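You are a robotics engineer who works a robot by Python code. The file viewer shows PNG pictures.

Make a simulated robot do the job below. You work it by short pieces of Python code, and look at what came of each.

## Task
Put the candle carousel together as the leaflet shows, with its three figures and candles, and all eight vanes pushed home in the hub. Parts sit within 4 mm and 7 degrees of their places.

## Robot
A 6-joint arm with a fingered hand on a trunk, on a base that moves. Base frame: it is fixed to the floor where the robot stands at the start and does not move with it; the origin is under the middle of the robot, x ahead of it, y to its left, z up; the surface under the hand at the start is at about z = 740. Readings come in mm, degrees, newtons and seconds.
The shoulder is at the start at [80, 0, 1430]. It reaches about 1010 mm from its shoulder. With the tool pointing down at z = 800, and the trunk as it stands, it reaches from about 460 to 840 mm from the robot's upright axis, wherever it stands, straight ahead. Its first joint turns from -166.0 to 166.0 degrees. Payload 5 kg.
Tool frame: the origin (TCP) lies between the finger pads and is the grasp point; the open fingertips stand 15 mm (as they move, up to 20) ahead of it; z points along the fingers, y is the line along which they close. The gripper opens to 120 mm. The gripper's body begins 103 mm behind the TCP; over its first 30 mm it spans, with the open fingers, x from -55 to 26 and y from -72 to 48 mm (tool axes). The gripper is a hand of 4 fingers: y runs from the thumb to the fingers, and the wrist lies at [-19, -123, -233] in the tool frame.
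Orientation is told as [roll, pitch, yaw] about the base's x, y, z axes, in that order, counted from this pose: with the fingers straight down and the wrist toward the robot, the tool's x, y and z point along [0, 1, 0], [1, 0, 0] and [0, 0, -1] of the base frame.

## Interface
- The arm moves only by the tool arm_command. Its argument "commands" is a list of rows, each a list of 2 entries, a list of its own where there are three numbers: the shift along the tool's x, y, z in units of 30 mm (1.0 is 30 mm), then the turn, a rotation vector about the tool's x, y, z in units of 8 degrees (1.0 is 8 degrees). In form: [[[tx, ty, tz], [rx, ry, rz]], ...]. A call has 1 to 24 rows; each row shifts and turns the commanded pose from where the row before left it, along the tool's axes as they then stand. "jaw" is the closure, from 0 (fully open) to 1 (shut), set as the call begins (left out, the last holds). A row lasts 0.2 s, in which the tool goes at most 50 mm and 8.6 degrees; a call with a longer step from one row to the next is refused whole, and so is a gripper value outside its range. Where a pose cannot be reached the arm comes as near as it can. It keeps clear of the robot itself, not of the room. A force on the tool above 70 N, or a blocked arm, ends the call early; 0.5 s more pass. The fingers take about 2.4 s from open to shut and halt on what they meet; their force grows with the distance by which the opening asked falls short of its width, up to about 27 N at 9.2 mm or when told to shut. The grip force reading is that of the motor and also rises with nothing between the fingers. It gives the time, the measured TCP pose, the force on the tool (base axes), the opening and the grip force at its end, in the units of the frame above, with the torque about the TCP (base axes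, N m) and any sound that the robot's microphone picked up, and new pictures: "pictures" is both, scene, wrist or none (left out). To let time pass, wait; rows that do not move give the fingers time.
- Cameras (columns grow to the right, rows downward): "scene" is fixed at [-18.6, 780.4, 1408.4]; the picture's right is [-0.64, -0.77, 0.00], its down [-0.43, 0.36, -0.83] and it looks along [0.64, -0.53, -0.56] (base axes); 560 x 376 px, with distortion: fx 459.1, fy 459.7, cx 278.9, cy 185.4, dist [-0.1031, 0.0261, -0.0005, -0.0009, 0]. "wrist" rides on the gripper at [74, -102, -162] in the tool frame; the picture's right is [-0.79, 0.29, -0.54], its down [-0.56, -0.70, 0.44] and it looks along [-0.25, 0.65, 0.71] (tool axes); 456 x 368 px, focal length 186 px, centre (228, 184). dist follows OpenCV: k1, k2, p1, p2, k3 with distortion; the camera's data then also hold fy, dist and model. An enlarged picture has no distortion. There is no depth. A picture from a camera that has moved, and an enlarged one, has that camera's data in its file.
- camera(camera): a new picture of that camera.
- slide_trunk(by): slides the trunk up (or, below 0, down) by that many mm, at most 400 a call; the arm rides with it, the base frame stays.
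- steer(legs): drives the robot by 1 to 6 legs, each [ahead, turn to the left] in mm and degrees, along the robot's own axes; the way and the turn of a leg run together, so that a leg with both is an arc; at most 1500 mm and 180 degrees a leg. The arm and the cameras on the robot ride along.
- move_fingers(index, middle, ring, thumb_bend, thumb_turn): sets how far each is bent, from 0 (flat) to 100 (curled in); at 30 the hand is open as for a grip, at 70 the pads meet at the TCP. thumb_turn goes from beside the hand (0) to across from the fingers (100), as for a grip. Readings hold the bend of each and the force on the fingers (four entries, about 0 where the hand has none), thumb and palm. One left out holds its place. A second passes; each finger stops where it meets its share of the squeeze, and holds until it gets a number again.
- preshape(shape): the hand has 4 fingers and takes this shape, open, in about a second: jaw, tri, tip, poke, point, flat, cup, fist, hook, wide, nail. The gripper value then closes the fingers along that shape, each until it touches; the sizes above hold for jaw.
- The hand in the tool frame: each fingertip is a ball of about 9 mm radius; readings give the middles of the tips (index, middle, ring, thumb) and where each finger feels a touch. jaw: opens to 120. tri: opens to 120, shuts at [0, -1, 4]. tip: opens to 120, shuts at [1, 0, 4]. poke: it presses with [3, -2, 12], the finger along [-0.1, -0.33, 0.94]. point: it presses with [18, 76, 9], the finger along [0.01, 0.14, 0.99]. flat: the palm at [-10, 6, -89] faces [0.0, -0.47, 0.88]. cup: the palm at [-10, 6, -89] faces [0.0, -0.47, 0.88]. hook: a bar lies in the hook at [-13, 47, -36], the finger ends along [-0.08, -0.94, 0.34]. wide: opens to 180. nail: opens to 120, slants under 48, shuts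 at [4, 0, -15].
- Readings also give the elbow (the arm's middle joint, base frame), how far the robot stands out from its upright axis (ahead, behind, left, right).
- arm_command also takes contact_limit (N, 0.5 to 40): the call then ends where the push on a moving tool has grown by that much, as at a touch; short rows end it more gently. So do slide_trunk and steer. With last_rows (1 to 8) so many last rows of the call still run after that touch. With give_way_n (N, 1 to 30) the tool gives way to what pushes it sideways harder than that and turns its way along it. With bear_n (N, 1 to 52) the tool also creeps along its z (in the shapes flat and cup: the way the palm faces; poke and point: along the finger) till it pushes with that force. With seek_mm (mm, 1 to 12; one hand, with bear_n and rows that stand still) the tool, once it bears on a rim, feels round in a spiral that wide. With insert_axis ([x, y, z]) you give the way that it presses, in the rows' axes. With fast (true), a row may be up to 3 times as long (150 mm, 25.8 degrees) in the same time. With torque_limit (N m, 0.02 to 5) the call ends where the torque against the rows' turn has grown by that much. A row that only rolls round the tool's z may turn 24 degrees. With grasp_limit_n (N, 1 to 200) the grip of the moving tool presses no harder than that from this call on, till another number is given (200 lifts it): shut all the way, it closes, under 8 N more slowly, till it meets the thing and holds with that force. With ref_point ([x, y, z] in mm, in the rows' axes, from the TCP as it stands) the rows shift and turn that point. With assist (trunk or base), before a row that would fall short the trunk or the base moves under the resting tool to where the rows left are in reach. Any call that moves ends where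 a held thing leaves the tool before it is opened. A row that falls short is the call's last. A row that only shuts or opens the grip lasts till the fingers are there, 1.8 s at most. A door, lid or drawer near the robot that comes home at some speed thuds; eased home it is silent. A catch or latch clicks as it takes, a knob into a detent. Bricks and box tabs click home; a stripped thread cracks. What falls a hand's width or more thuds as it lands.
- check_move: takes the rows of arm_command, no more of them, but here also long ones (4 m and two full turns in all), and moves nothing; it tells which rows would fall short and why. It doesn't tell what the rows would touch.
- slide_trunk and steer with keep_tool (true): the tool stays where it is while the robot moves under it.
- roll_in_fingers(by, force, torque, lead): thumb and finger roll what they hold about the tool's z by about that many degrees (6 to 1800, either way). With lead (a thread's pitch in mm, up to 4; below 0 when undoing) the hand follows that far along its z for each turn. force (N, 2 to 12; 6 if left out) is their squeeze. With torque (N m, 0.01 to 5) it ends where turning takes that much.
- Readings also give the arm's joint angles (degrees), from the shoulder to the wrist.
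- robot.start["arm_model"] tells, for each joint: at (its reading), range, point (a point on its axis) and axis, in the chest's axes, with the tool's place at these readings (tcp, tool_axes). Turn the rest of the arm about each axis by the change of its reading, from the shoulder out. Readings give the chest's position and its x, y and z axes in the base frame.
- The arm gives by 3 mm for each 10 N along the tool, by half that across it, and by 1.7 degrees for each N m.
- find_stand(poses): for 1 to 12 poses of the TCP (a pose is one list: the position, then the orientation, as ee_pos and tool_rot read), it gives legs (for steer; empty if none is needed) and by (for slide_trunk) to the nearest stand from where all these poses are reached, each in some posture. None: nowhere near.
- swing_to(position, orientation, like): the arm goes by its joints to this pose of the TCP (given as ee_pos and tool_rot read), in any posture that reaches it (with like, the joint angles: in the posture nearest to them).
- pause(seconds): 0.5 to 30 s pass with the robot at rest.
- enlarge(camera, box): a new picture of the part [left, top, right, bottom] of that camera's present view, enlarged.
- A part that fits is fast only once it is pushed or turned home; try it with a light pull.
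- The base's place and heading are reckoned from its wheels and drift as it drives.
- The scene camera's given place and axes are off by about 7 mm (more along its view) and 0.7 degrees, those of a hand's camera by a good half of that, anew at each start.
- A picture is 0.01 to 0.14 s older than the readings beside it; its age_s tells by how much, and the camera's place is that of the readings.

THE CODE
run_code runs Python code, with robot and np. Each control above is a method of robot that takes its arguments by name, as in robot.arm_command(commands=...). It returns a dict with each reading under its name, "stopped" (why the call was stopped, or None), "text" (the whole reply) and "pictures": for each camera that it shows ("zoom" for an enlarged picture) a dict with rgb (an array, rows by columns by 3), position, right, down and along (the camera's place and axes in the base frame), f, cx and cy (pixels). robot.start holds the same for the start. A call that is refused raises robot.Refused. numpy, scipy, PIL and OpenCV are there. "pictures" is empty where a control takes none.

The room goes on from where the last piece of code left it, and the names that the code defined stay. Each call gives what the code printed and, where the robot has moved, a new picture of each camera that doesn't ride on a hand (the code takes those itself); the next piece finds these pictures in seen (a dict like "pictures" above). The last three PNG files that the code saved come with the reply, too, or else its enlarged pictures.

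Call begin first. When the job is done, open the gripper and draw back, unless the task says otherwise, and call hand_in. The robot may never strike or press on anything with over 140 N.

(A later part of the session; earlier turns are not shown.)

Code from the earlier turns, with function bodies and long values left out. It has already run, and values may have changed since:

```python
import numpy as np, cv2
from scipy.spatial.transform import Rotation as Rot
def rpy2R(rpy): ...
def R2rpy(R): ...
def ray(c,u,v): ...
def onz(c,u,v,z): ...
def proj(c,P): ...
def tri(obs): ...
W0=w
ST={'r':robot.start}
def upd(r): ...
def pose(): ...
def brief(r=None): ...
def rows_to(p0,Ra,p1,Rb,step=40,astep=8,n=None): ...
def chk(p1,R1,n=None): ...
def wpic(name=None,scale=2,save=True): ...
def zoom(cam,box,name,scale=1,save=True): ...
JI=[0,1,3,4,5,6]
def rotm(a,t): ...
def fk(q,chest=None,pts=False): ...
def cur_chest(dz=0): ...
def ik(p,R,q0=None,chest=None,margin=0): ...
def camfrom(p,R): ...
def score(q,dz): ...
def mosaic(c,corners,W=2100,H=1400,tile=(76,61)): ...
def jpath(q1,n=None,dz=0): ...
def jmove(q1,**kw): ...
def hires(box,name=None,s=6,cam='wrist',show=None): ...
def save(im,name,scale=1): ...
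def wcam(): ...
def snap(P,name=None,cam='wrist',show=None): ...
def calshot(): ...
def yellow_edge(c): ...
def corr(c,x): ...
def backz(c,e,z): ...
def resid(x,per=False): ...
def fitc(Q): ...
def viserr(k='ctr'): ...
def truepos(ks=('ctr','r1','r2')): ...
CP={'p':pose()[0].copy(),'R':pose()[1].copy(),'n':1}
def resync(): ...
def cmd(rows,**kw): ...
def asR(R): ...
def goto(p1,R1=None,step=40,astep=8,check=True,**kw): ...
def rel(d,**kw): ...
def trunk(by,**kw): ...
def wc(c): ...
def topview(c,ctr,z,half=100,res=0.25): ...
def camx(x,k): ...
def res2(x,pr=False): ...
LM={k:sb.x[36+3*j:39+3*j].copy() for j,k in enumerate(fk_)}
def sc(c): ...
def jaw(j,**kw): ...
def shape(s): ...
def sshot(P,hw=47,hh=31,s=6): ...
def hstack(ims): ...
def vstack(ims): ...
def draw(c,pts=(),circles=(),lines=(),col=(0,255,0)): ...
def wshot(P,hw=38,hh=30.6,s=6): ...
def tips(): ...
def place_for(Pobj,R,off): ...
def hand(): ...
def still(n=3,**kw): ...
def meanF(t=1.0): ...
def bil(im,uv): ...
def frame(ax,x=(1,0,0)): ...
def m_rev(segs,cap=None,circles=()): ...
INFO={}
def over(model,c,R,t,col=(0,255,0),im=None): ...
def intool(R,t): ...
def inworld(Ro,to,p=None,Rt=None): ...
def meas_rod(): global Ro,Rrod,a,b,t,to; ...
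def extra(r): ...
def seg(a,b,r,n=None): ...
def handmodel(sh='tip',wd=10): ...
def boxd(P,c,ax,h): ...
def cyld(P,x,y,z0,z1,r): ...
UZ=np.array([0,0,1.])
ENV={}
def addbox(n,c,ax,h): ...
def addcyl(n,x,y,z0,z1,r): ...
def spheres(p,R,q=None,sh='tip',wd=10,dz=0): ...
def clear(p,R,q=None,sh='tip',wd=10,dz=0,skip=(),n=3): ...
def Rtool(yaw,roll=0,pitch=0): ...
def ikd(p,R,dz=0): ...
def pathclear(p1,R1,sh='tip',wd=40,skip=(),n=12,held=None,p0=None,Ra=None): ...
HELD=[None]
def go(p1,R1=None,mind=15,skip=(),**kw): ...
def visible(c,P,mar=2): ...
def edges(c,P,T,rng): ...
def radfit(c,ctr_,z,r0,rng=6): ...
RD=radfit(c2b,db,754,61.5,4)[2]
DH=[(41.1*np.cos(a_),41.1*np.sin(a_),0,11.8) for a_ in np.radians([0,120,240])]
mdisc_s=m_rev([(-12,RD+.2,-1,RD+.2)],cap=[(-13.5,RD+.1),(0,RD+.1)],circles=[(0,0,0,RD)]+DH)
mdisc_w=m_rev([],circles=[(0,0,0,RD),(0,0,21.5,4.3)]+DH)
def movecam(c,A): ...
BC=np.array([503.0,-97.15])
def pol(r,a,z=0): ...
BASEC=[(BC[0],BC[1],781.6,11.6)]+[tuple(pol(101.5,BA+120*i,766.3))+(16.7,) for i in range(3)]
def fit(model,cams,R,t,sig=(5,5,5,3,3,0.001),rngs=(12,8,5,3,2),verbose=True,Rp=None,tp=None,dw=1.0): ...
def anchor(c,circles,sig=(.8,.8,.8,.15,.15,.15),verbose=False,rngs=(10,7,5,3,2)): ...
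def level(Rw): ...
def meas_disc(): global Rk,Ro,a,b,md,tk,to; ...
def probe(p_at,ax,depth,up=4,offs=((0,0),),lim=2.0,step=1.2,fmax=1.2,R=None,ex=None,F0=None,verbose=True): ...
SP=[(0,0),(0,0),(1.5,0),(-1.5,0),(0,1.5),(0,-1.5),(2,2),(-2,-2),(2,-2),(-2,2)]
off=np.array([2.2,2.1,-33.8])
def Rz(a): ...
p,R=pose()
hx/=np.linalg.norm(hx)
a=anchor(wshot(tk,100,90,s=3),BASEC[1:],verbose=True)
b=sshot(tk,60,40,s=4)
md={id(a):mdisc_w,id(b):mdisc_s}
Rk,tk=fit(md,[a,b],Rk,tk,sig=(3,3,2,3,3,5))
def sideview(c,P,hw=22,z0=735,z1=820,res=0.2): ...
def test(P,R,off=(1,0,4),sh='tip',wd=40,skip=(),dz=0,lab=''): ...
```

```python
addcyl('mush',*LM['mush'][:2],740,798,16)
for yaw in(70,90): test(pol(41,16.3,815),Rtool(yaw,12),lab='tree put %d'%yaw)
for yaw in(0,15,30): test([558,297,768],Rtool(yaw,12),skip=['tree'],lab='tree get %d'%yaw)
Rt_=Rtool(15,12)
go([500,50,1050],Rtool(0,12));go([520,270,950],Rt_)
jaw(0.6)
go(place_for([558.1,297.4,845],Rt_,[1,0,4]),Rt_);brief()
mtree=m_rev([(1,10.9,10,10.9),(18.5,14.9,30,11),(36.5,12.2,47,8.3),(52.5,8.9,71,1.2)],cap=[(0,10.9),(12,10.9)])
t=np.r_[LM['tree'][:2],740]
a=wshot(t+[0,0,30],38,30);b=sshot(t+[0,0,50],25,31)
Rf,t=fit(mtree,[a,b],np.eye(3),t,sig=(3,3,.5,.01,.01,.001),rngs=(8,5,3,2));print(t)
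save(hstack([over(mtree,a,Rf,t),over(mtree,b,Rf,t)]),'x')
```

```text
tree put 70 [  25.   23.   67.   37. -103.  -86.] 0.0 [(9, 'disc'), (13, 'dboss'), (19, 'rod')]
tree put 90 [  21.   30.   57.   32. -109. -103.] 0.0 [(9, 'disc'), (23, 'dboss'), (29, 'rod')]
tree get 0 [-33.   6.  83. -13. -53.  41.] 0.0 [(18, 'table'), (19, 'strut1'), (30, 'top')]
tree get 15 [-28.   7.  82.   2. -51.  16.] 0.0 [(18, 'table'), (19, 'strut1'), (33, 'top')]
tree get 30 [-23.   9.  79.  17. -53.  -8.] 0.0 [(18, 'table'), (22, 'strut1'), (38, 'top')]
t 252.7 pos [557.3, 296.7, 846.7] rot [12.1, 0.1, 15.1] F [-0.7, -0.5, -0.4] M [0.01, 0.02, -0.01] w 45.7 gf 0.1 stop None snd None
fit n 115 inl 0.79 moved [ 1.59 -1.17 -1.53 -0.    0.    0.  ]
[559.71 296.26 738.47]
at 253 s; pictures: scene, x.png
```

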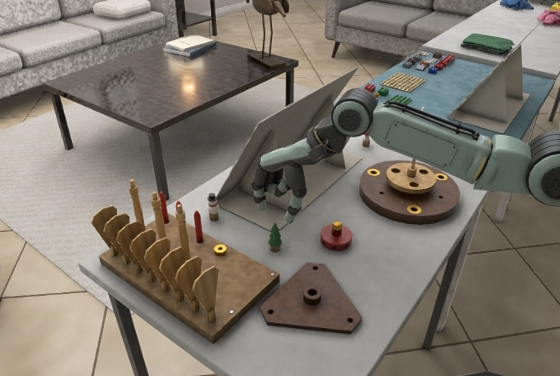

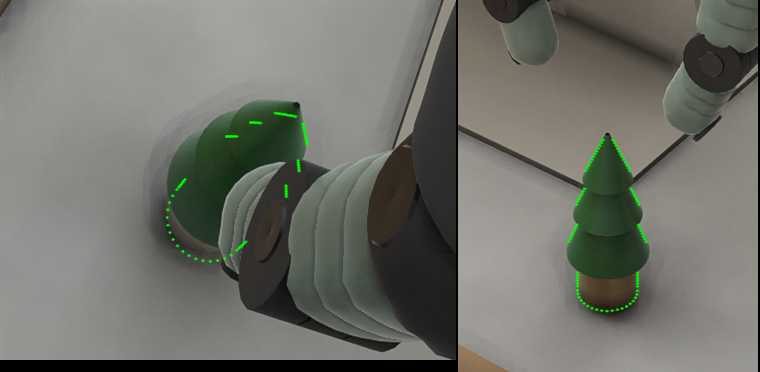

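```python
tp,e=tri([(a,296,105),(b,607-458,134.5)]);print(tp,e)
xy=(tp[:2]+LM['tree'][:2])/2
goto(place_for(np.r_[xy,771],Rt_,[1,-0.5,4]),Rt_,step=6,contact_limit=2.5);brief()
jaw(0.7);hand()
jaw(1,grasp_limit_n=7);still(3);hand()
b0=sshot(np.r_[xy,790],25,31)
rel([0,0,25],step=5);print(meanF(1));hand()
a=wshot(np.r_[xy,790]);b=sshot(np.r_[xy,810],25,31)
save(hstack([a['rgb'],b0['rgb'],b['rgb']]),'x')
```

```text
[559.56 298.06 812.6 ] [1.32 1.32]
t 256.1 pos [559.0, 295.8, 774.6] rot [12.1, 0.0, 14.9] F [-0.6, -0.1, 0.8] M [0.0, 0.04, 0.0] w 45.7 gf 0.1 stop None snd None
w 34.4 gf 0.0 ff [0.1, 0.0, 0.0, 0.0, 0.0] tips [1.2, 23.2, 3.9] [-12.5, -4.2, -56.9] [0.1, -22.7, 2.9] touch None F [0.0, 0.5, -0.1] M [-0.01, -0.02, -0.02]
w 26.7 gf 7.6 ff [5.3, 0.0, 0.0, 0.0, 5.4] tips [1.3, 21.3, 3.8] [-10.4, -3.4, -68.5] [0.4, -21.0, 3.7] touch [[-0.7, 13.8, 5.4], None, None, [0.6, -13.5, 4.2]] F [0.6, -0.2, -0.5] M [0.0, 0.01, 0.0]
[-0.34 -0.3  -0.14]
w 26.9 gf 6.7 ff [5.3, 0.0, 0.1, 0.1, 5.3] tips [1.2, 20.3, 3.3] [-10.4, -3.4, -68.5] [0.4, -21.0, 3.7] touch [[0.0, 13.5, 5.0], None, None, [0.8, -12.9, 2.9]] F [1.0, 0.1, 0.2] M [-0.04, -0.01, 0.0]
at 262 s; pictures: scene, x.png
```

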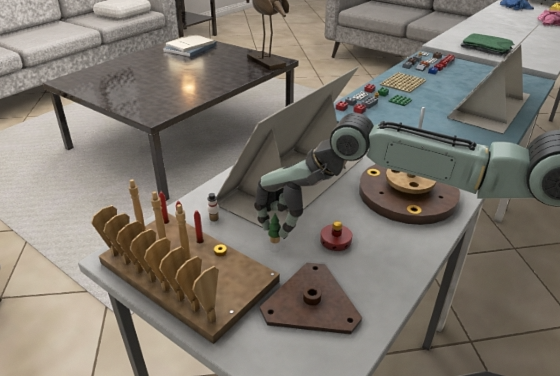

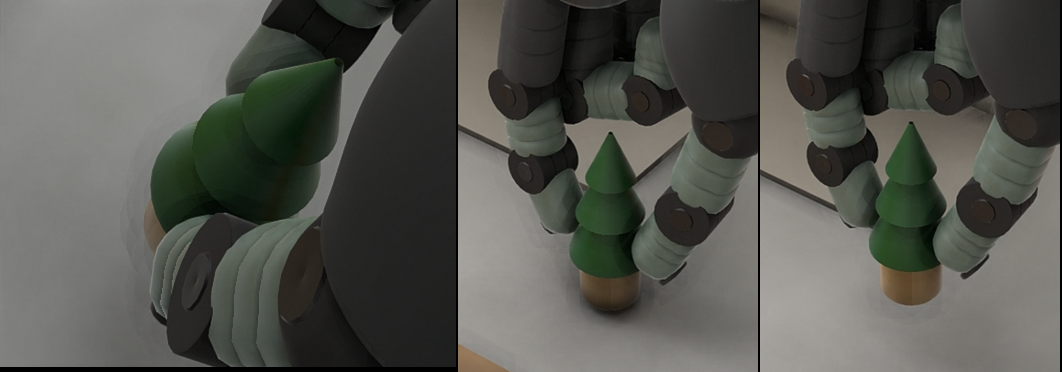

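```python
def m_multi(*ms):
    def f(c,R,t):
        o=[m(c,R,t) for m in ms];return np.vstack([x[0] for x in o]),np.vstack([x[1] for x in o])
    return f
def selfocc(model,prof):
    "drop outline points hidden by the turned body prof [(s,r),...]"
    prof=np.array(prof,float)
    def f(c,R,t):
        P,T=model(c,R,t)
        if not len(P):return P,T
        o=R.T@(c['position']-t);D=o-P;D/=np.linalg.norm(D,axis=1)[:,None]
        Q=P[:,None]+D[:,None]*np.arange(1.5,120,1.5)[None,:,None]
        rr=np.interp(Q[...,2],prof[:,0],prof[:,1],left=-9,right=-9)
        k=~(np.hypot(Q[...,0],Q[...,1])<rr-0.35).any(1);return P[k],T[k]
    return f
def m_prof(prof,smax=1e9,smin=-1e9):
    "outline model of a turned part with profile [(s,r),...]"
    segs=[(a[0],a[1],b[0],b[1]) for a,b in zip(prof[:-1],prof[1:]) if b[0]-a[0]>2.5 and smin<=a[0]<smax]
    caps=[]
    for i,(s,r) in enumerate(prof):
        if not smin<=s<=smax: continue
        nb=[prof[j] for j in(i-1,i+1) if 0<=j<len(prof)]
        if len(nb)==2:
            d0=np.subtract(prof[i],nb[0]);d1=np.subtract(nb[1],prof[i])
            if d0[0]*d1[1]-d0[1]*d1[0]>=0: continue
        caps.append((prof[i],nb))
    base=m_rev(segs)
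    a_=np.linspace(0,2*np.pi,36,endpoint=False);E=np.c_[np.cos(a_),np.sin(a_),0*a_];Tt=np.c_[-np.sin(a_),np.cos(a_),0*a_]
    def f(c,R,t):
        P,T=base(c,R,t);P=[P];T=[T];o=R.T@(c['position']-t)
        for (s,r),nb in caps:
            Q=E*r+[0,0,s];V=o-Q;ds=[]
            pts=([(s,0)] if (s,r)==tuple(prof[0]) else [])+([nb[0]] if (s,r)!=tuple(prof[0]) else [])+[(s,r)]+([nb[-1]] if (s,r)!=tuple(prof[-1]) else [(s,0)])
            for u,v in zip(pts[:-1],pts[1:]):
                n=E*(v[0]-u[0])-np.outer(np.ones(36),[0,0,1])*(v[1]-u[1]);ds.append((n*V).sum(1))
            k=ds[0]*ds[1]<0;P.append(Q[k]);T.append(Tt[k])
        return np.vstack(P),np.vstack(T)
    return selfocc(f,[(s+1e-4*i,r) for i,(s,r) in enumerate(prof)])
PTREE=[(0,10.9),(18,10.9),(18,15),(36,9),(36,12.3),(52,6.5),(52,9),(73,0.6)]
mtree=m_prof(PTREE)
p,R=pose();t=np.r_[xy,765.];Rf=np.eye(3)
Rf,t=fit(mtree,[a,b],Rf,t,sig=(3,3,3,3,3,.001),rngs=(10,8,5,3,2));print(t,Rf[:,2]*57.3)
Ro,to=intool(Rf,t);im0=hstack([over(mtree,a,Rf,t),over(mtree,b,Rf,t)])
del ENV['tree']
def heldcyl(Ro,to,L,r): return np.array([np.r_[to+Ro[:,2]*s,r] for s in np.linspace(min(r,L/2),max(L-r,L/2),6)])
HELD[0]=heldcyl(Ro,to,73,15)
go([540,270,900],Rt_,mind=5,step=25)
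go([530,120,1040],Rtool(40,12),step=30)
Rp=Rtool(82,12)
H=pol(41.1,16.3,795.7)
go(H+[25,0,220]-Rp@to,Rp,step=30)
go(H+[5,0,60]-Rp@to,Rp,step=20,mind=10)
goto(H+[0,0,12]-Rp@to,Rp,step=10,contact_limit=3);brief();hand()
def meas_in_hand(model,Hs,circ,hw=(45,40),sig=(2,2,2,3,3,.001),L=30):
    "held part's pose, with both cameras tied to the circles circ near the target Hs"
    global a,b,Ro,to,Rf,t
    Rf,t=inworld(Ro,to)
    a=wshot((t+Hs)/2+Rf[:,2]*L*.5,*hw);b=sshot(t+Rf[:,2]*L*.7,28,31)
    if circ is not None: a=anchor(a,circ);b=anchor(b,circ,sig=(.3,.3,.3,1e-4,1e-4,1e-4))
    Rf,t=fit(model,[a,b],Rf,t,sig=sig,verbose=False,rngs=(10,8,5,3,2),dw=.5)
    A=a.get('A');Ro,to=intool(Rf,t) if A is None else intool(A[0]@Rf,A[0]@(t-A[2])+A[1])
    print('part-target',t-Hs,'lean',Rf[:2,2]*57.3,'inl %.2f'%INFO['inl'],'off',t-CP['p'],'camshift',a.get('shift'))
    cs=[(c_[:3],c_[3]) for c_ in (circ or [])]
    return hstack([over(model,c,Rf,t,im=draw(c,circles=cs,col=(0,200,255))) for c in(a,b)])
im=meas_in_hand(mtree,H,None)
save(vstack([im0,hstack([over(mtree,c,Rf,t,im=draw(c,circles=[(H,11.8)],col=(0,200,255))) for c in(a,b)])]),'x')
```

```text
fit n 204 inl 0.62 moved [-2.36  0.79  2.   -0.57  1.11 -0.  ]
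[556.48 298.54 767.  ] [ 1.11  0.57 57.29]
Traceback (most recent call last):
  File "code57", line 52, in <module>
    go(H+[25,0,220]-Rp@to,Rp,step=30)
    ~~^^^^^^^^^^^^^^^^^^^^^^^^^^^^^^^
  File "code42", line 19, in go
    return goto(p1,R1,**kw)
  File "code23", line 33, in goto
    if 'every row is in reach' not in c['text']: raise RuntimeError('unreachable: '+c['text'])
                                                 ^^^^^^^^^^^^^^^^^^^^^^^^^^^^^^^^^^^^^^^^^^^^^
RuntimeError: unreachable: would fall short: row 3, 4, 5, 6, 7 (row 3: joint 5 at its end (1 is at the shoulder); short by 28.0 mm and 6.0 degrees; no clear posture reaches the last pose from here; with assist the robot looks for a place from which the rows are in reach)
fingertips at the last pose, as now bent (base frame): [[571.0, -66.0, 1044.0], [595.0, -93.0, 1113.0], [618.0, -98.0, 1117.0], [567.0, -107.0, 1045.0]]
at 265 s; pictures: scene
```

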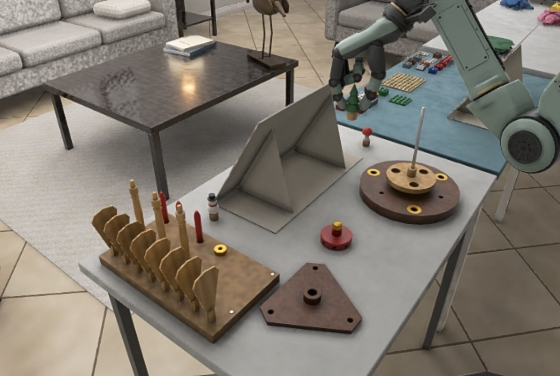

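```python
def margin(q): return min(115-abs(q[5]),q[1]+15,147-q[3],(q[3]-12)*.7,172-abs(q[6]),164-abs(q[4]))
def pathmargin(W,dz=0,n=5):
    p0,Ra=W[0];q,_=ikd(p0,Ra,dz);m=99
    for p1,R1 in W[1:]:
        rv=Rot.from_matrix(Ra.T@R1).as_rotvec()
        for s in np.linspace(0,1,n+1):
            q,e=ik(p0+(p1-p0)*s,Ra@Rot.from_rotvec(rv*s).as_matrix(),q,cur_chest(dz));m=min(m,margin(q)-e)
        p0,Ra=p1,R1
    return round(m,1)
def heldcyl(Ro,to,L,r): return np.array([np.r_[to+Ro[:,2]*s,r] for s in np.linspace(min(r,L/2),max(L-r,L/2),6)])
Rp=Rtool(78,12);Rm=Rtool(35,12)
W=[(CP['p'],CP['R']),(H+[45,10,215]-Rm@to,Rm),(H+[35,5,110]-Rtool(55,12)@to,Rtool(55,12)),(H+[5,0,60]-Rp@to,Rp),(H-Rp@to,Rp)]
print(ST['r']['trunk travel left (down, up)'],[(dz,pathmargin(W,dz)) for dz in(0,40,80,110)])
for (p0,Ra),(p1,R1) in zip(W[:-1],W[1:]): print(pathclear(p1,R1,wd=27,held=HELD[0],p0=p0,Ra=Ra))
```

```text
[-718.0, 122.0] [(0, np.float64(0.5)), (40, np.float64(5.9)), (80, np.float64(11.8)), (110, np.float64(12.5))]
[(77, 'rod'), (108, 'board'), (110, 'strut0')]
[(44, 'rod'), (50, 'strut0'), (68, 'board')]
[(26, 'rod'), (48, 'dboss'), (50, 'strut0')]
[(0, 'disc'), (15, 'dboss'), (21, 'rod')]
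at 265 s; pictures: none, as the robot has not moved
```

```python
trunk(90,keep_tool=True)
for p1,R1 in W[1:4]: go(p1,R1,step=25,astep=6)
goto(H+[0,0,12]-Rp@to,Rp,step=10,contact_limit=3);brief();hand()
def meas_in_hand(model,Hs,circ,hw=(45,40),sig=(2,2,2,3,3,.001),L=30,extra_c=()):
    "held part's pose, with both cameras tied to the circles circ near the target Hs"
    global a,b,Ro,to,Rf,t
    Rf,t=inworld(Ro,to)
    a=wshot((t+Hs)/2+Rf[:,2]*L*.5,*hw);b=sshot(t+Rf[:,2]*L*.7,28,31)
    if circ is not None: a=anchor(a,circ);b=anchor(b,circ,sig=(.3,.3,.3,1e-4,1e-4,1e-4))
    Rf,t=fit(model,[a,b],Rf,t,sig=sig,verbose=False,rngs=(10,8,5,3,2),dw=.5)
    A=a.get('A');Ro,to=intool(Rf,t) if A is None else intool(A[0]@Rf,A[0]@(t-A[2])+A[1])
    print('part-target',t-Hs,'lean',Rf[:2,2]*57.3,'inl %.2f'%INFO['inl'],'off',t-CP['p'],'camshift',a.get('shift'))
    cs=[(c_[:3],c_[3]) for c_ in list(circ or [])+list(extra_c)]
    return hstack([over(model,c,Rf,t,im=draw(c,circles=cs,col=(0,200,255))) for c in(a,b)])
im=meas_in_hand(mtree,H,None,extra_c=[tuple(pol(41.1,16.3+120*i,795.7))+(11.8,) for i in range(3)],hw=(60,50))
save(im,'x')
```

```text
t 274.6 pos [544.2, -86.4, 839.8] rot [11.7, -0.3, 77.7] F [0.1, -0.7, 0.1] M [-0.02, 0.02, 0.01] w 26.9 gf 6.6 stop None snd None
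w 26.9 gf 6.6 ff [4.9, 0.1, 0.0, 0.0, 5.1] tips [1.2, 20.3, 3.3] [-10.4, -3.4, -68.5] [0.4, -21.0, 3.7] touch [[0.4, 14.2, 5.1], None, None, [1.1, -13.1, 4.3]] F [0.1, -0.7, 0.1] M [-0.02, 0.02, 0.01]
part-target [ 0.51  1.94 11.99] lean [-1.56 -1.7 ] inl 0.67 off [ -1.69   2.49 -32.59] camshift None
at 275 s; pictures: scene, x.png
```

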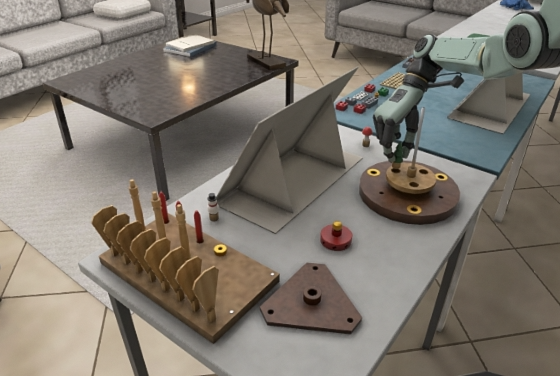

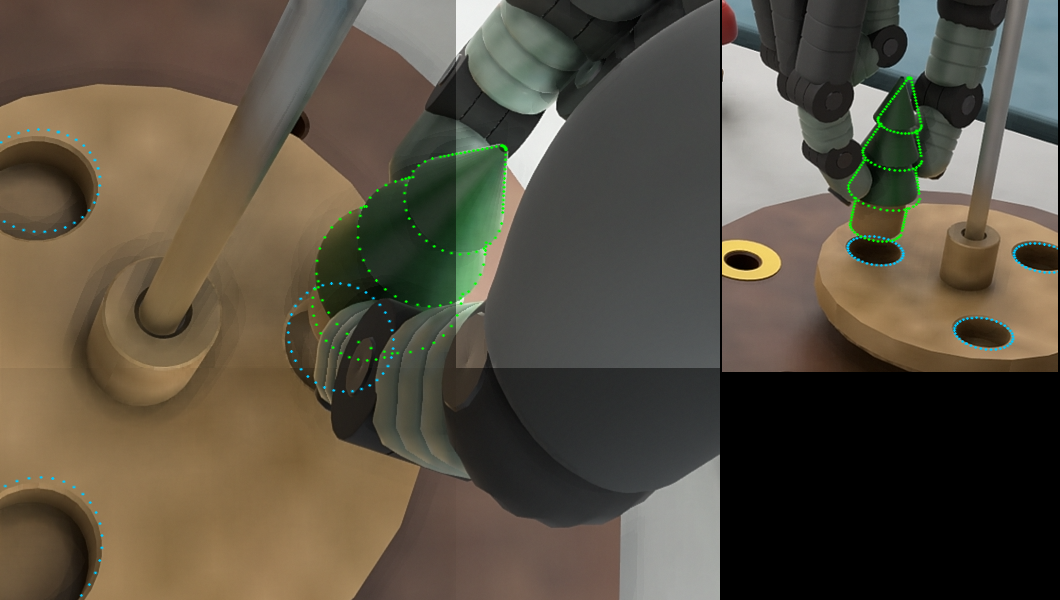

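```python
DA=[16.3]
def DC(): return [tuple(pol(41.1,DA[0]+120*i,795.7))+(11.8,) for i in range(3)]
def align(model,Hs,circ,n=2,h=5,hw=(60,50),L=30,lev=True,tol=1.2,**kw):
    "measure, level and centre the held part h above Hs; returns picture and the mean offset of its origin from the commanded TCP"
    offs=[]
    for i in range(n):
        im=meas_in_hand(model,Hs,circ,hw=hw,L=L,**kw)
        R1=level(Rf) if lev and np.linalg.norm(Rf[:2,2])*57.3>tol and i==0 else CP['R']
        offs=[R1@CP['R'].T@o for o in offs+[t-CP['p']]]
        goto(Hs+[0,0,h+1.3*((n-1-i)%2)]-np.mean(offs,0),R1,step=4,astep=2,check=False)
    im=meas_in_hand(model,Hs,circ,hw=hw,L=L,**kw);offs.append(t-CP['p'])
    return im,np.mean(offs,0)
im,off=align(mtree,H,DC(),n=2,h=5);print(off)
save(im,'x',.8)
```

```text
part-target [ 0.24  2.64 12.45] lean [-1.44 -1.66] inl 0.67 off [ -1.96   3.19 -32.13] camshift [-0.1   0.81  0.43]
part-target [ 0.82 -0.77  6.49] lean [0.75 0.84] inl 0.58 off [ -1.88   1.38 -32.04] camshift [-0.63  0.53  0.37]
part-target [ 0.7  -0.22  4.84] lean [2.01 1.18] inl 0.67 off [ -1.77   1.73 -32.31] camshift [-0.13  0.86  0.45]
[ -2.14   1.79 -32.17]
at 276 s; pictures: scene, x.png
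```

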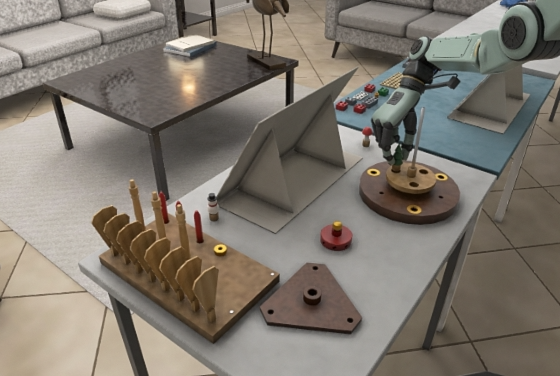

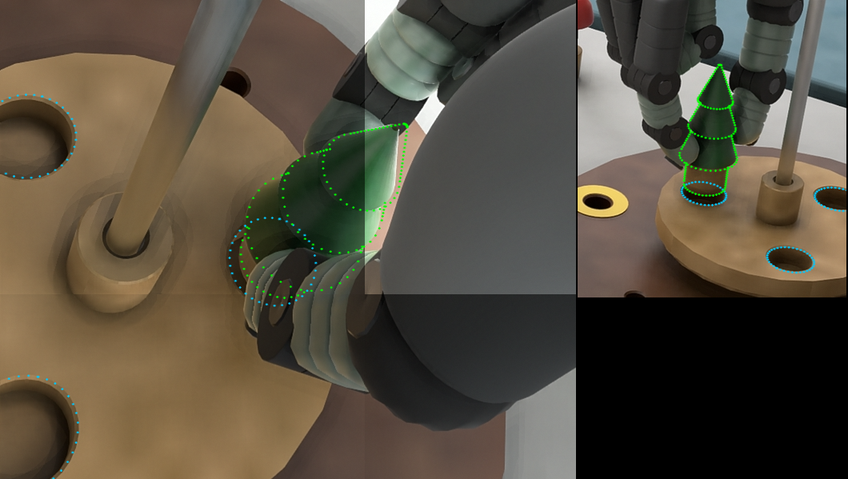

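```python
off=np.array([-2.0,2.0,-32.2])
ok,d=probe(H-off,[0,0,-1],5,offs=SP[:6],lim=1.8,fmax=0.9);print(ok,d);hand()
if ok:
    r=rel([0,0,-8],step=1.2,contact_limit=2);print(r['stopped'] is not None,pose()[0]+off-H,meanF(1))
im=meas_in_hand(mtree,H,DC(),hw=(60,50));save(im,'x',.8)
```

```text
try 0 (0, 0) stop False depth 5.3 F [-0.08  0.    0.44]
True [0. 0. 0.]
w 27.1 gf 6.7 ff [5.1, 0.1, 0.1, 0.1, 5.2] tips [1.2, 20.3, 3.3] [-10.4, -3.4, -68.5] [0.4, -21.0, 3.7] touch [[-0.2, 13.7, 5.3], None, None, [1.6, -13.2, 4.2]] F [-0.1, 0.1, -0.2] M [-0.01, -0.03, 0.04]
True [  1.05   0.11 -10.4 ] [ 0.5  -0.27  1.09]
part-target [  0.93  -0.98 -10.7 ] lean [0.96 0.61] inl 0.61 off [ -2.12   0.91 -32.5 ] camshift [ 0.71 -0.02  0.11]
at 284 s; pictures: scene, x.png
```

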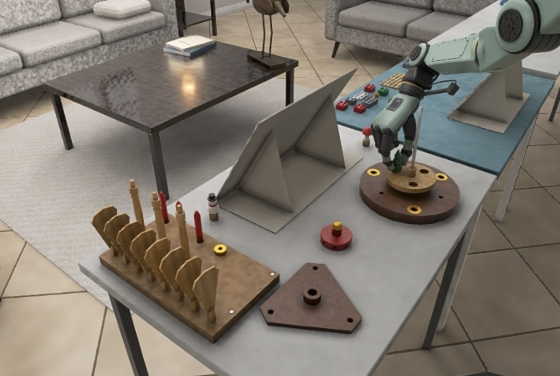

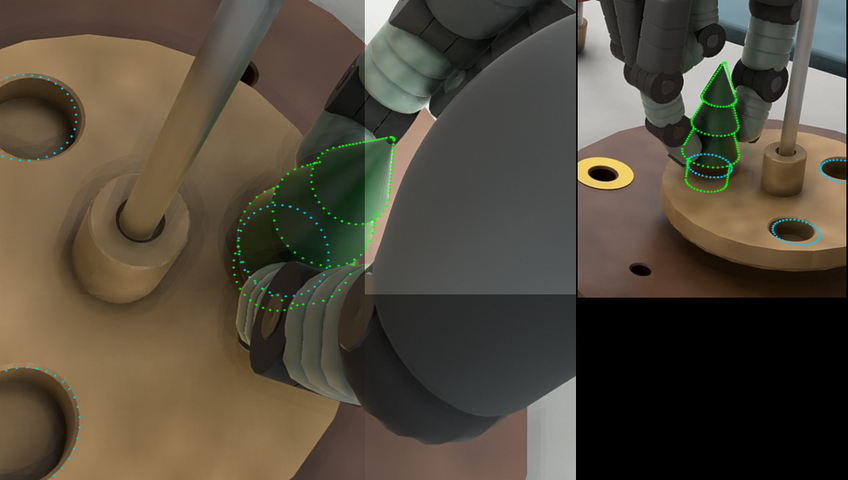

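```python
still(3,bear_n=3);print(pose()[0]+off-H,ST['r']['force'])
jaw(0.62);hand();HELD[0]=None
rel([3,0,65],step=8,contact_limit=3)
def meas_disc(show=True):
    global a,b
    tk=np.r_[BC,795.7];Rk=Rz(DA[0])
    a=anchor(wshot(tk,100,90,s=4),BASEC[1:]);b=anchor(sshot(tk,60,40,s=6),BASEC[1:],sig=(.3,.3,.3,1e-4,1e-4,1e-4))
    m=m_rev([],circles=[(0,0,0,RD)]+[DH[i] for i in FREE])
    Rk,tk=fit(m,[a,b],Rk,tk,sig=(.5,.5,.5,.5,.5,5),dw=.5);e=Rot.from_matrix(Rk).as_euler('xyz',degrees=True);DA[0]=e[2];print('disc',tk,e,'scene shift',b['shift'])
    return hstack([cv2.resize(over(m,a,Rk,tk),None,fx=.66,fy=.66,interpolation=cv2.INTER_AREA),over(m,b,Rk,tk)])
FREE=[1,2]
save(meas_disc(),'x',.9)
addcyl('tree',*H[:2],785,858,15)
```

```text
[  0.15  -0.69 -11.8 ] [1.0, 0.5, 1.9]
w 47.6 gf 0.0 ff [0.1, 0.0, 0.1, 0.0, 0.1] tips [0.3, 30.1, 4.0] [-10.8, -4.2, -55.3] [-0.2, -33.7, 2.9] touch None F [0.3, -1.0, -0.2] M [-0.01, 0.05, -0.05]
fit n 208 inl 0.75 moved [ 0.43 -0.4   0.2  -0.04  0.28 -2.33]
disc [503.52 -97.41 795.9 ] [-0.04  0.28 13.97] scene shift [-0.11  0.06 -0.17]
at 290 s; pictures: scene, x.png
```

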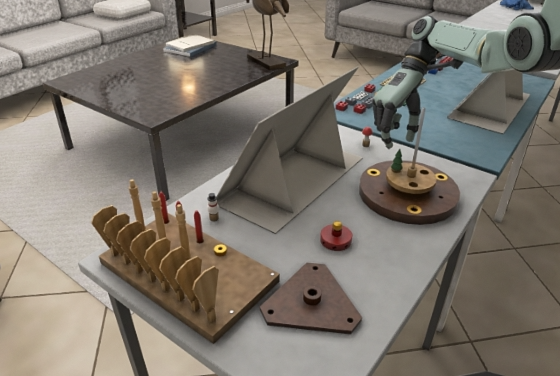

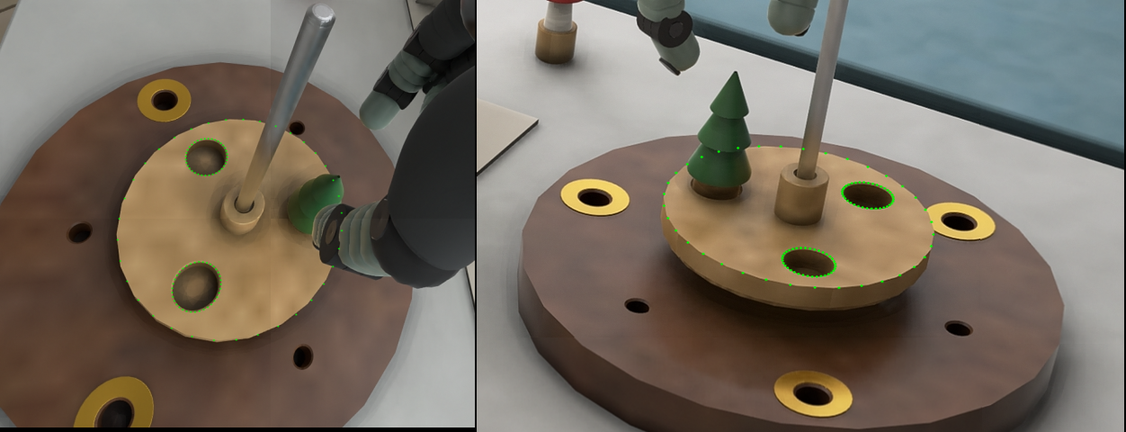

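```python
def legcheck(p0,Ra,p1,R1,dz,skip=(),n=8,q=None):
    sh,wd=ST['r']['shape'],max(ST['r']['gripper_width'],0)
    q,e=ik(p0,Ra,ST['r']['joint angles'] if q is None else q,cur_chest(dz));rv=Rot.from_matrix(Ra.T@R1).as_rotvec();m=99;best={}
    n=max(3,int(np.linalg.norm(p1-p0)/30),int(np.degrees(np.linalg.norm(rv))/8))
    for s in np.linspace(0,1,n+1):
        p=p0+(p1-p0)*s;R=Ra@Rot.from_rotvec(rv*s).as_matrix();q,e=ik(p,R,q,cur_chest(dz));m=min(m,margin(q)-e)
        S=spheres(p,R,q,sh,wd,dz)
        if HELD[0] is not None: S=np.vstack([S,np.c_[HELD[0][:,:3]@R.T+p,HELD[0][:,3]]])
        for k,f in ENV.items():
            if k not in skip: best[k]=min(best.get(k,1e9),float((f(S[:,:3])-S[:,3]).min()))
    return m,sorted((round(v),k) for k,v in best.items())[:3],q
def leg(p1,R1=None,mind=15,skip=(),then=None,step=30,astep=6,want=8,**kw):
    "straight move; first slides the trunk under the resting tool if that is needed for this move (and the one after it)"
    p1=np.array(p1,float);R1=asR(R1).copy();lo,hi=ST['r']['trunk travel left (down, up)']
    def ev(dz):
        m,c,q=legcheck(CP['p'],CP['R'],p1,R1,dz,skip)
        if then is not None:
            m2,c2,_=legcheck(p1,R1,np.array(then[0],float),asR(then[1]),dz,skip,q=q);m=min(m,m2)
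        return m,c
    m,c=ev(0);best=(m,c,0)
    if m<want or c[0][0]<mind:
        cand=[(m,c,0)]+[ev(dz)+(dz,) for dz in(-350,-280,-220,-160,-110,-70,-35,35,70,110,160,220,280,350) if lo+15<dz<hi-8]
        best=max(cand,key=lambda x:min(x[0],want+6)+min(x[1][0][0]-mind,0)*2-abs(x[2])/150)
    m,c,dz=best
    if m<1 or c[0][0]<mind: raise RuntimeError('no way: margin %.1f %s dz %d'%(m,c,dz))
    if dz:
        keep=dict(CP);trunk(dz,keep_tool=True);print('trunk',dz,'chest',ST['r']['chest position'][2])
    return goto(p1,R1,step=step,astep=astep,**kw)
addcyl('tree',*H[:2],785,858,15)
leg(H+[45,10,245],Rtool(40,10))
leg([560,200,1060],Rtool(25,0))
Rs=Rtool(25,-22);Psn=np.array([732.7,340.6,780])
leg([640,380,1050],Rs)
leg(place_for(Psn+[0,10,130],Rs,[1,0,4]),Rs,then=(place_for(Psn,Rs,[1,0,4]),Rs))
leg(place_for(Psn+[0,0,55],Rs,[1,0,4]),Rs,mind=10,contact_limit=4);brief()
PSNOW=[(0,10.9),(18,10.9),(18,9.5),(21,12.2),(27,13.5),(33,12.2),(38,9),(39,10),(42,10),(42,8.5),(47,9.6),(53,8),(55,7),(55,10.8),(57,10.8),(57,6.8),(67,6.8)]
msnow=m_prof(PSNOW)
t=np.r_[Psn[:2],740.];a=wshot(t+[0,0,30]);b=sshot(t+[0,0,50],28,31)
Rf,t=fit(msnow,[a,b],np.eye(3),t,sig=(3,3,.5,.01,.01,.001),rngs=(8,5,3,2),dw=.5);print(t)
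save(hstack([over(msnow,a,Rf,t),over(msnow,b,Rf,t)]),'x')
```

```text
trunk -160 chest 1368.7
t 305.1 pos [732.8, 340.5, 841.0] rot [-22.2, -0.1, 25.0] F [-0.9, 0.6, 0.2] M [0.02, 0.02, 0.01] w 47.5 gf 0.0 stop None snd None
fit n 285 inl 0.65 moved [ 0.81 -0.29 -0.23 -0.    0.    0.  ]
[733.51 340.31 739.77]
at 305 s; pictures: scene, x.png
```

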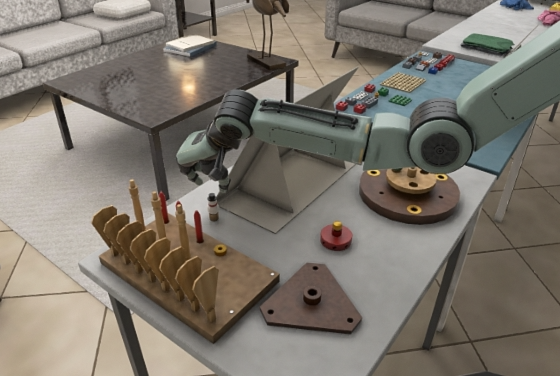

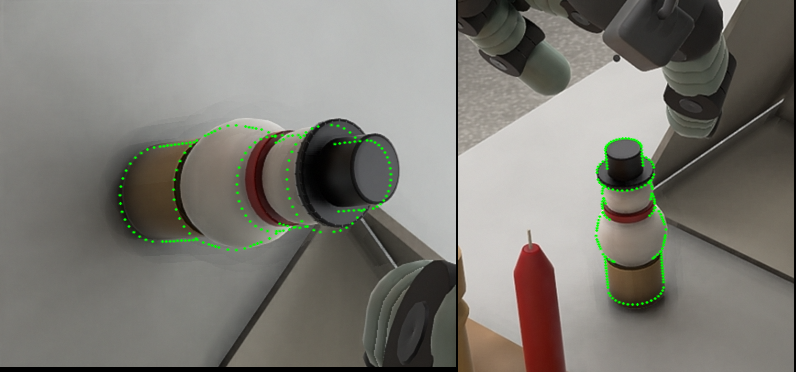

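```python
tp,e=tri([(a,372,169),(b,623-458,149)]);print(tp,e,onz(a,372,169,807))
Rf,t=fit(msnow,[a],np.eye(3),np.r_[onz(a,372,169,807)[:2],740],sig=(3,3,2,.01,.01,.001),rngs=(8,5,3,2),dw=.5);print(t)
im0=over(msnow,a,Rf,t)
xy=t[:2]*0.6+0.4*Psn[:2]
leg(place_for(np.r_[xy,774],Rs,[1,0,4]),Rs,mind=5,skip=['snow'],step=5,want=2,contact_limit=2.5);brief()
jaw(0.68);hand()
a=wshot(np.r_[xy,780]);b=sshot(np.r_[xy,790],25,31)
save(hstack([im0,a['rgb'],b['rgb']]),'x')
```

```text
[738.35 338.21 802.88] [0.62 0.62] [734.92 340.62 807.  ]
fit n 171 inl 0.69 moved [-0.85  0.35  2.14 -0.    0.   -0.  ]
[734.07 340.97 742.14]
t 308.5 pos [735.7, 342.5, 781.6] rot [-21.8, -0.1, 25.0] F [-0.3, 0.5, 1.7] M [-0.01, 0.01, -0.02] w 47.5 gf 0.0 stop stopped in row 13: the force on the tool changed by as much as was asked; the commanded pose now lies on the row's line, as far along as the tool got snd None
w 39.4 gf 0.1 ff [0.1, 0.6, 0.1, 0.0, 0.0] tips [0.8, 27.6, 4.7] [-11.0, -5.5, -56.4] [-0.2, -28.3, 3.7] touch [None, [-8.9, 3.8, -28.4], None, None] F [0.0, -0.7, 1.8] M [0.01, 0.01, 0.02]
at 310 s; pictures: scene, x.png
```

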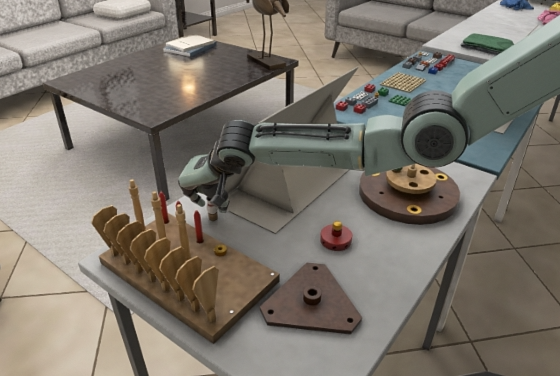

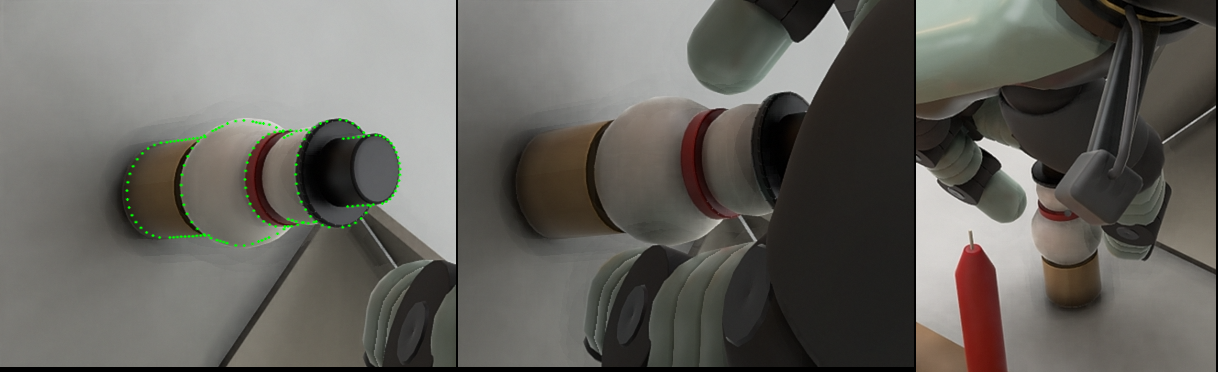

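```python
goto(place_for(np.r_[733.8,340.8,783],Rs,[1,0,4]),Rs,step=2);brief();hand()
jaw(1,grasp_limit_n=7);still(3);hand()
a0=wshot(np.r_[xy,770])
rel([0,3,25],step=5);print(meanF(1));hand()
Rf=np.eye(3);t=np.r_[733.8,343.8,765];Ro,to=intool(Rf,t)
im=meas_in_hand(msnow,t,None,hw=(38,30),sig=(3,3,3,5,5,.001))
save(hstack([a0['rgb'],im]),'x')
```

```text
t 310.8 pos [731.3, 340.2, 785.7] rot [-21.8, -0.1, 25.0] F [-0.3, 0.4, 0.3] M [-0.02, 0.02, 0.0] w 40.3 gf 0.0 stop None snd None
w 40.3 gf 0.0 ff [0.1, 0.0, 0.0, 0.1, 0.0] tips [0.8, 27.6, 4.7] [-11.8, -4.1, -55.8] [-0.2, -28.3, 3.7] touch None F [-0.3, 0.4, 0.3] M [-0.02, 0.02, 0.0]
w 23.2 gf 7.0 ff [5.7, 0.1, 0.0, 0.0, 5.8] tips [0.8, 17.7, 5.4] [-11.4, -2.2, -70.3] [0.4, -21.6, 2.9] touch [[2.2, 12.1, 6.0], None, None, [1.2, -12.4, 3.5]] F [0.3, -0.2, 0.1] M [-0.01, 0.01, -0.01]
[ 0.21  0.18 -0.24]
w 22.5 gf 6.8 ff [5.5, 0.0, 0.1, 0.1, 5.7] tips [0.8, 17.7, 5.4] [-11.4, -2.2, -70.3] [0.4, -21.6, 2.9] touch [[1.6, 12.2, 5.6], None, None, [0.4, -13.0, 3.9]] F [0.5, 0.7, 0.1] M [-0.04, -0.02, 0.02]
part-target [-2.82 -1.57 -0.49] lean [ 1.22 -0.58] inl 0.77 off [ -0.57  -1.34 -46.92] camshift None
at 316 s; pictures: scene, x.png
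```

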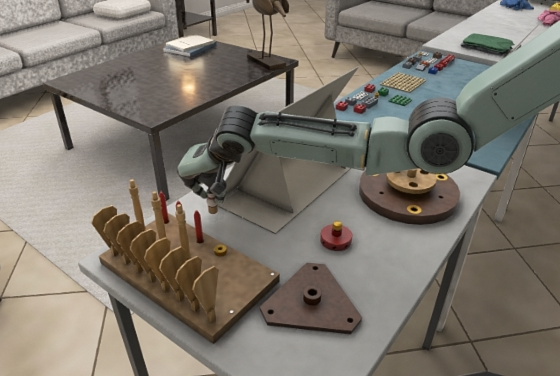

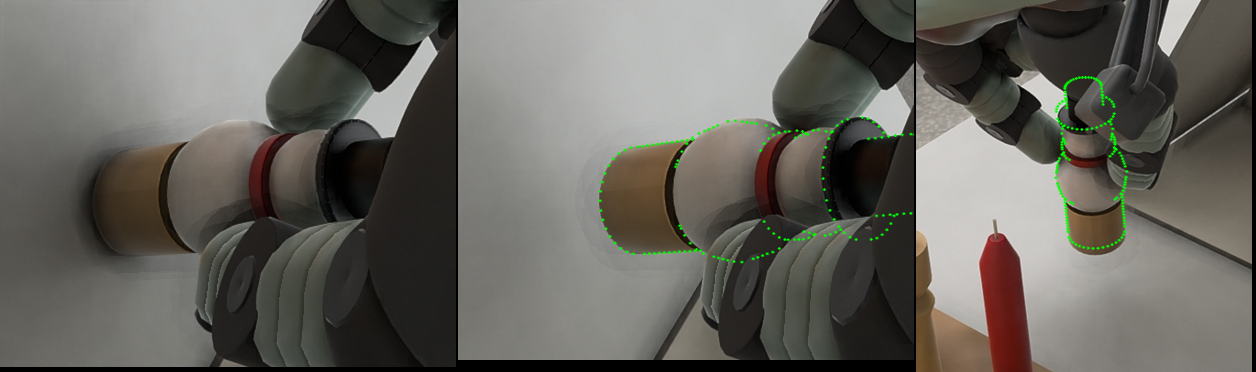

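```python
del ENV['snow'];HELD[0]=heldcyl(Ro,to,67,13.5)
leg(CP['p']+[-5,20,120],mind=8,step=20)
leg([620,380,1040],Rs)
H=pol(41.1,DA[0]+120,795.7);Rp=Rtool(44,-22)
leg([500,150,1020],Rtool(35,-22))
leg(H+[-25,30,110]-Rp@to,Rp,then=(H-Rp@to,Rp),mind=10)
leg(H+[-3,3,40]-Rp@to,Rp,mind=4,step=12,want=2,contact_limit=3)
leg(H+[0,0,12]-Rp@to,Rp,mind=4,step=8,want=2,contact_limit=3);brief();print(ST['r']['joint angles'])
im=meas_in_hand(msnow,H,DC()[1:]+BASEC[2:3],hw=(60,50));save(im,'x',.8)
```

```text
trunk 70 chest 1439.9
Traceback (most recent call last):
  File "code66", line 7, in <module>
    leg(H+[-25,30,110]-Rp@to,Rp,then=(H-Rp@to,Rp),mind=10)
    ~~~^^^^^^^^^^^^^^^^^^^^^^^^^^^^^^^^^^^^^^^^^^^^^^^^^^^
  File "code63", line 26, in leg
    if m<1 or c[0][0]<mind: raise RuntimeError('no way: margin %.1f %s dz %d'%(m,c,dz))
                            ^^^^^^^^^^^^^^^^^^^^^^^^^^^^^^^^^^^^^^^^^^^^^^^^^^^^^^^^^^^
RuntimeError: no way: margin 1.0 [(53, 'rod'), (95, 'tree'), (109, 'dboss')] dz -35
at 323 s; pictures: scene
```

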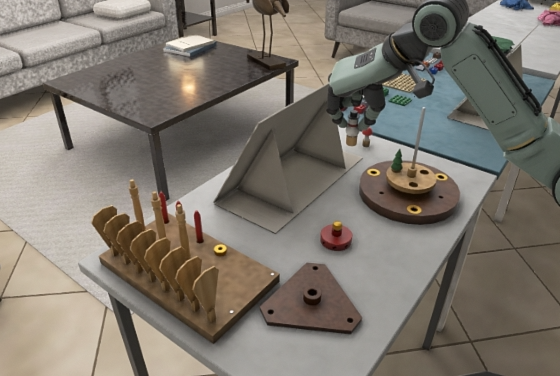

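```python
for yaw in(50,56,62,70):
    R=Rtool(yaw,-22);p=H-[0,0,11]-R@to;q,e=ikd(p,R,-40);print(yaw,q[JI].round(),clear(p,R,q,wd=45,dz=-40,skip=['disc']))
Rp=Rtool(58,-22)
leg(H+[-25,30,110]-Rp@to,Rp,then=(H-Rp@to,Rp),mind=10)
leg(H+[-3,3,40]-Rp@to,Rp,mind=4,step=12,want=2,contact_limit=3)
leg(H+[0,0,12]-Rp@to,Rp,mind=4,step=8,want=2,contact_limit=3);brief();print(ST['r']['joint angles'])
im=meas_in_hand(msnow,H,DC()[1:]+BASEC[2:3],hw=(60,50));save(im,'x',.8)
```

```text
50 [ 24. -12. 119.  31. -78. -80.] [(11, 'rod'), (30, 'dboss'), (31, 'tree')]
56 [ 26. -11. 118.  34. -82. -87.] [(12, 'rod'), (27, 'dboss'), (33, 'tree')]
62 [ 28.  -9. 116.  37. -86. -93.] [(13, 'rod'), (24, 'dboss'), (34, 'tree')]
70 [  29.   -7.  114.   40.  -92. -100.] [(14, 'rod'), (20, 'dboss'), (34, 'tree')]
trunk -35 chest 1405.8
t 331.2 pos [472.8, -66.3, 853.5] rot [-21.8, -0.2, 58.4] F [-0.9, 0.3, 0.7] M [0.0, 0.02, 0.0] w 22.0 gf 7.2 stop None snd None
[26.5, -9.7, 0.0, 119.4, 35.2, -85.4, -87.3]
part-target [ 1.07  0.73 12.54] lean [0.45 1.22] inl 0.68 off [  2.63   0.24 -46.  ] camshift [-0.05  0.45  0.05]
at 331 s; pictures: scene, x.png
```

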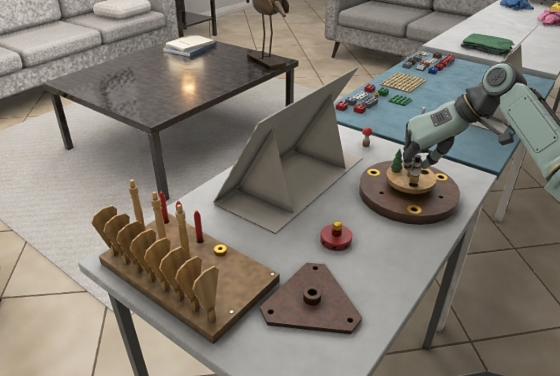

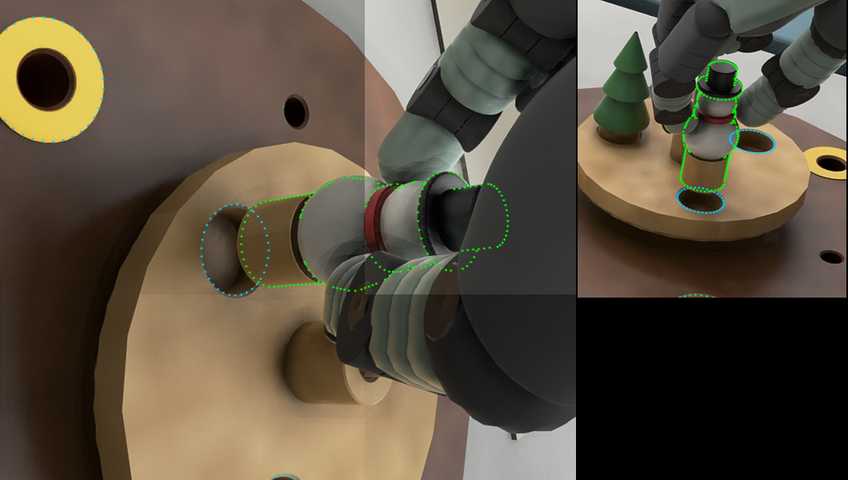

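```python
circ=DC()[1:]+BASEC[2:3]
im0,off=align(msnow,H,circ,n=2,h=4,tol=2);print(off)
ok,d=probe(H-off,[0,0,-1],5,offs=SP[:6],lim=1.8,fmax=0.9);print(ok,d);hand()
if ok:
    r=rel([0,0,-8],step=1.2,contact_limit=2);print(r['stopped'] is not None,pose()[0]+off-H,meanF(1))
im=meas_in_hand(msnow,H,circ,hw=(60,50));save(im,'x',.7)
```

```text
part-target [ 1.06  0.73 12.56] lean [0.44 1.25] inl 0.66 off [  2.61   0.24 -45.98] camshift [-0.06  0.46  0.02]
part-target [-0.08 -1.18  7.16] lean [0.23 1.28] inl 0.61 off [  2.25  -0.84 -44.23] camshift [ 1.1  -0.27  0.58]
part-target [-0.56 -0.68  3.75] lean [0.51 0.92] inl 0.58 off [  1.78  -1.   -45.32] camshift [0.54 0.89 0.59]
[  2.21  -0.53 -45.18]
 try 0 (0, 0) stop False depth 5.5 F [ 0.41  0.28 -0.45]
True [0. 0. 0.]
w 22.5 gf 6.5 ff [5.5, 0.1, 0.0, 0.1, 5.6] tips [0.6, 19.3, 5.0] [-11.5, -3.3, -70.4] [-0.2, -20.0, 3.3] touch [[1.1, 11.6, 5.5], None, None, [0.8, -12.8, 4.5]] F [-0.3, 0.3, 0.2] M [0.01, 0.03, 0.0]
True [-0.55  0.84 -9.98] [-0.29  0.18  1.22]
part-target [-0.33 -0.79 -8.89] lean [-0.82  2.33] inl 0.75 off [  2.43  -2.16 -44.09] camshift [0.38 0.29 0.35]
at 340 s; pictures: scene, x.png
```

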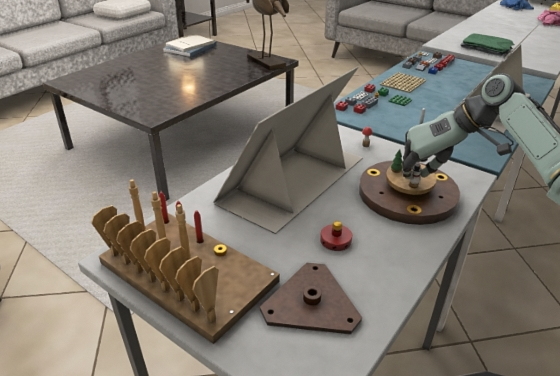

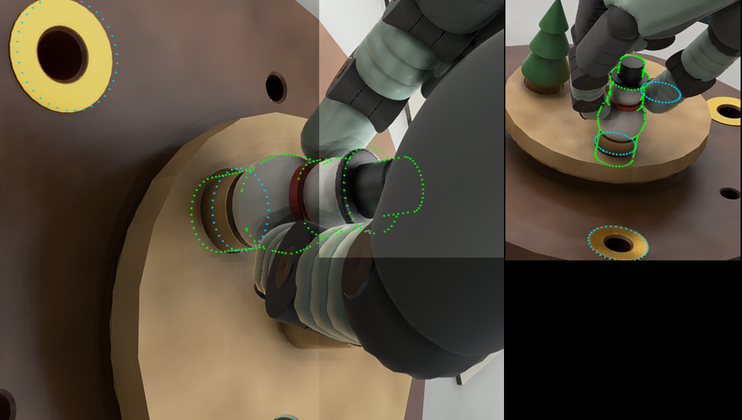

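```python
still(3,bear_n=2.5);print(pose()[0]+off-H,ST['r']['force'])
jaw(0.66);hand();HELD[0]=None
rel([0,0,25],step=6,contact_limit=3);rel([-15,20,50],step=10,contact_limit=3)
addcyl('snow',*H[:2],785,853,13.5)
FREE=[2]
save(meas_disc(),'x',.9)
```

```text
[-0.15  0.44 -9.78] [-1.3, 1.3, 0.3]
w 40.5 gf 0.0 ff [0.2, 0.1, 0.0, 0.0, 0.0] tips [0.1, 28.7, 4.7] [-10.4, -3.8, -57.4] [0.0, -30.3, 2.6] touch None F [1.6, -0.5, -0.2] M [-0.02, -0.02, 0.01]
fit n 133 inl 0.84 moved [ 0.27 -0.19  0.35 -0.14 -0.08  0.79]
disc [503.31 -97.26 796.05] [-0.14 -0.07 14.76] scene shift [-0.11  0.06 -0.17]
at 347 s; pictures: scene, x.png
```

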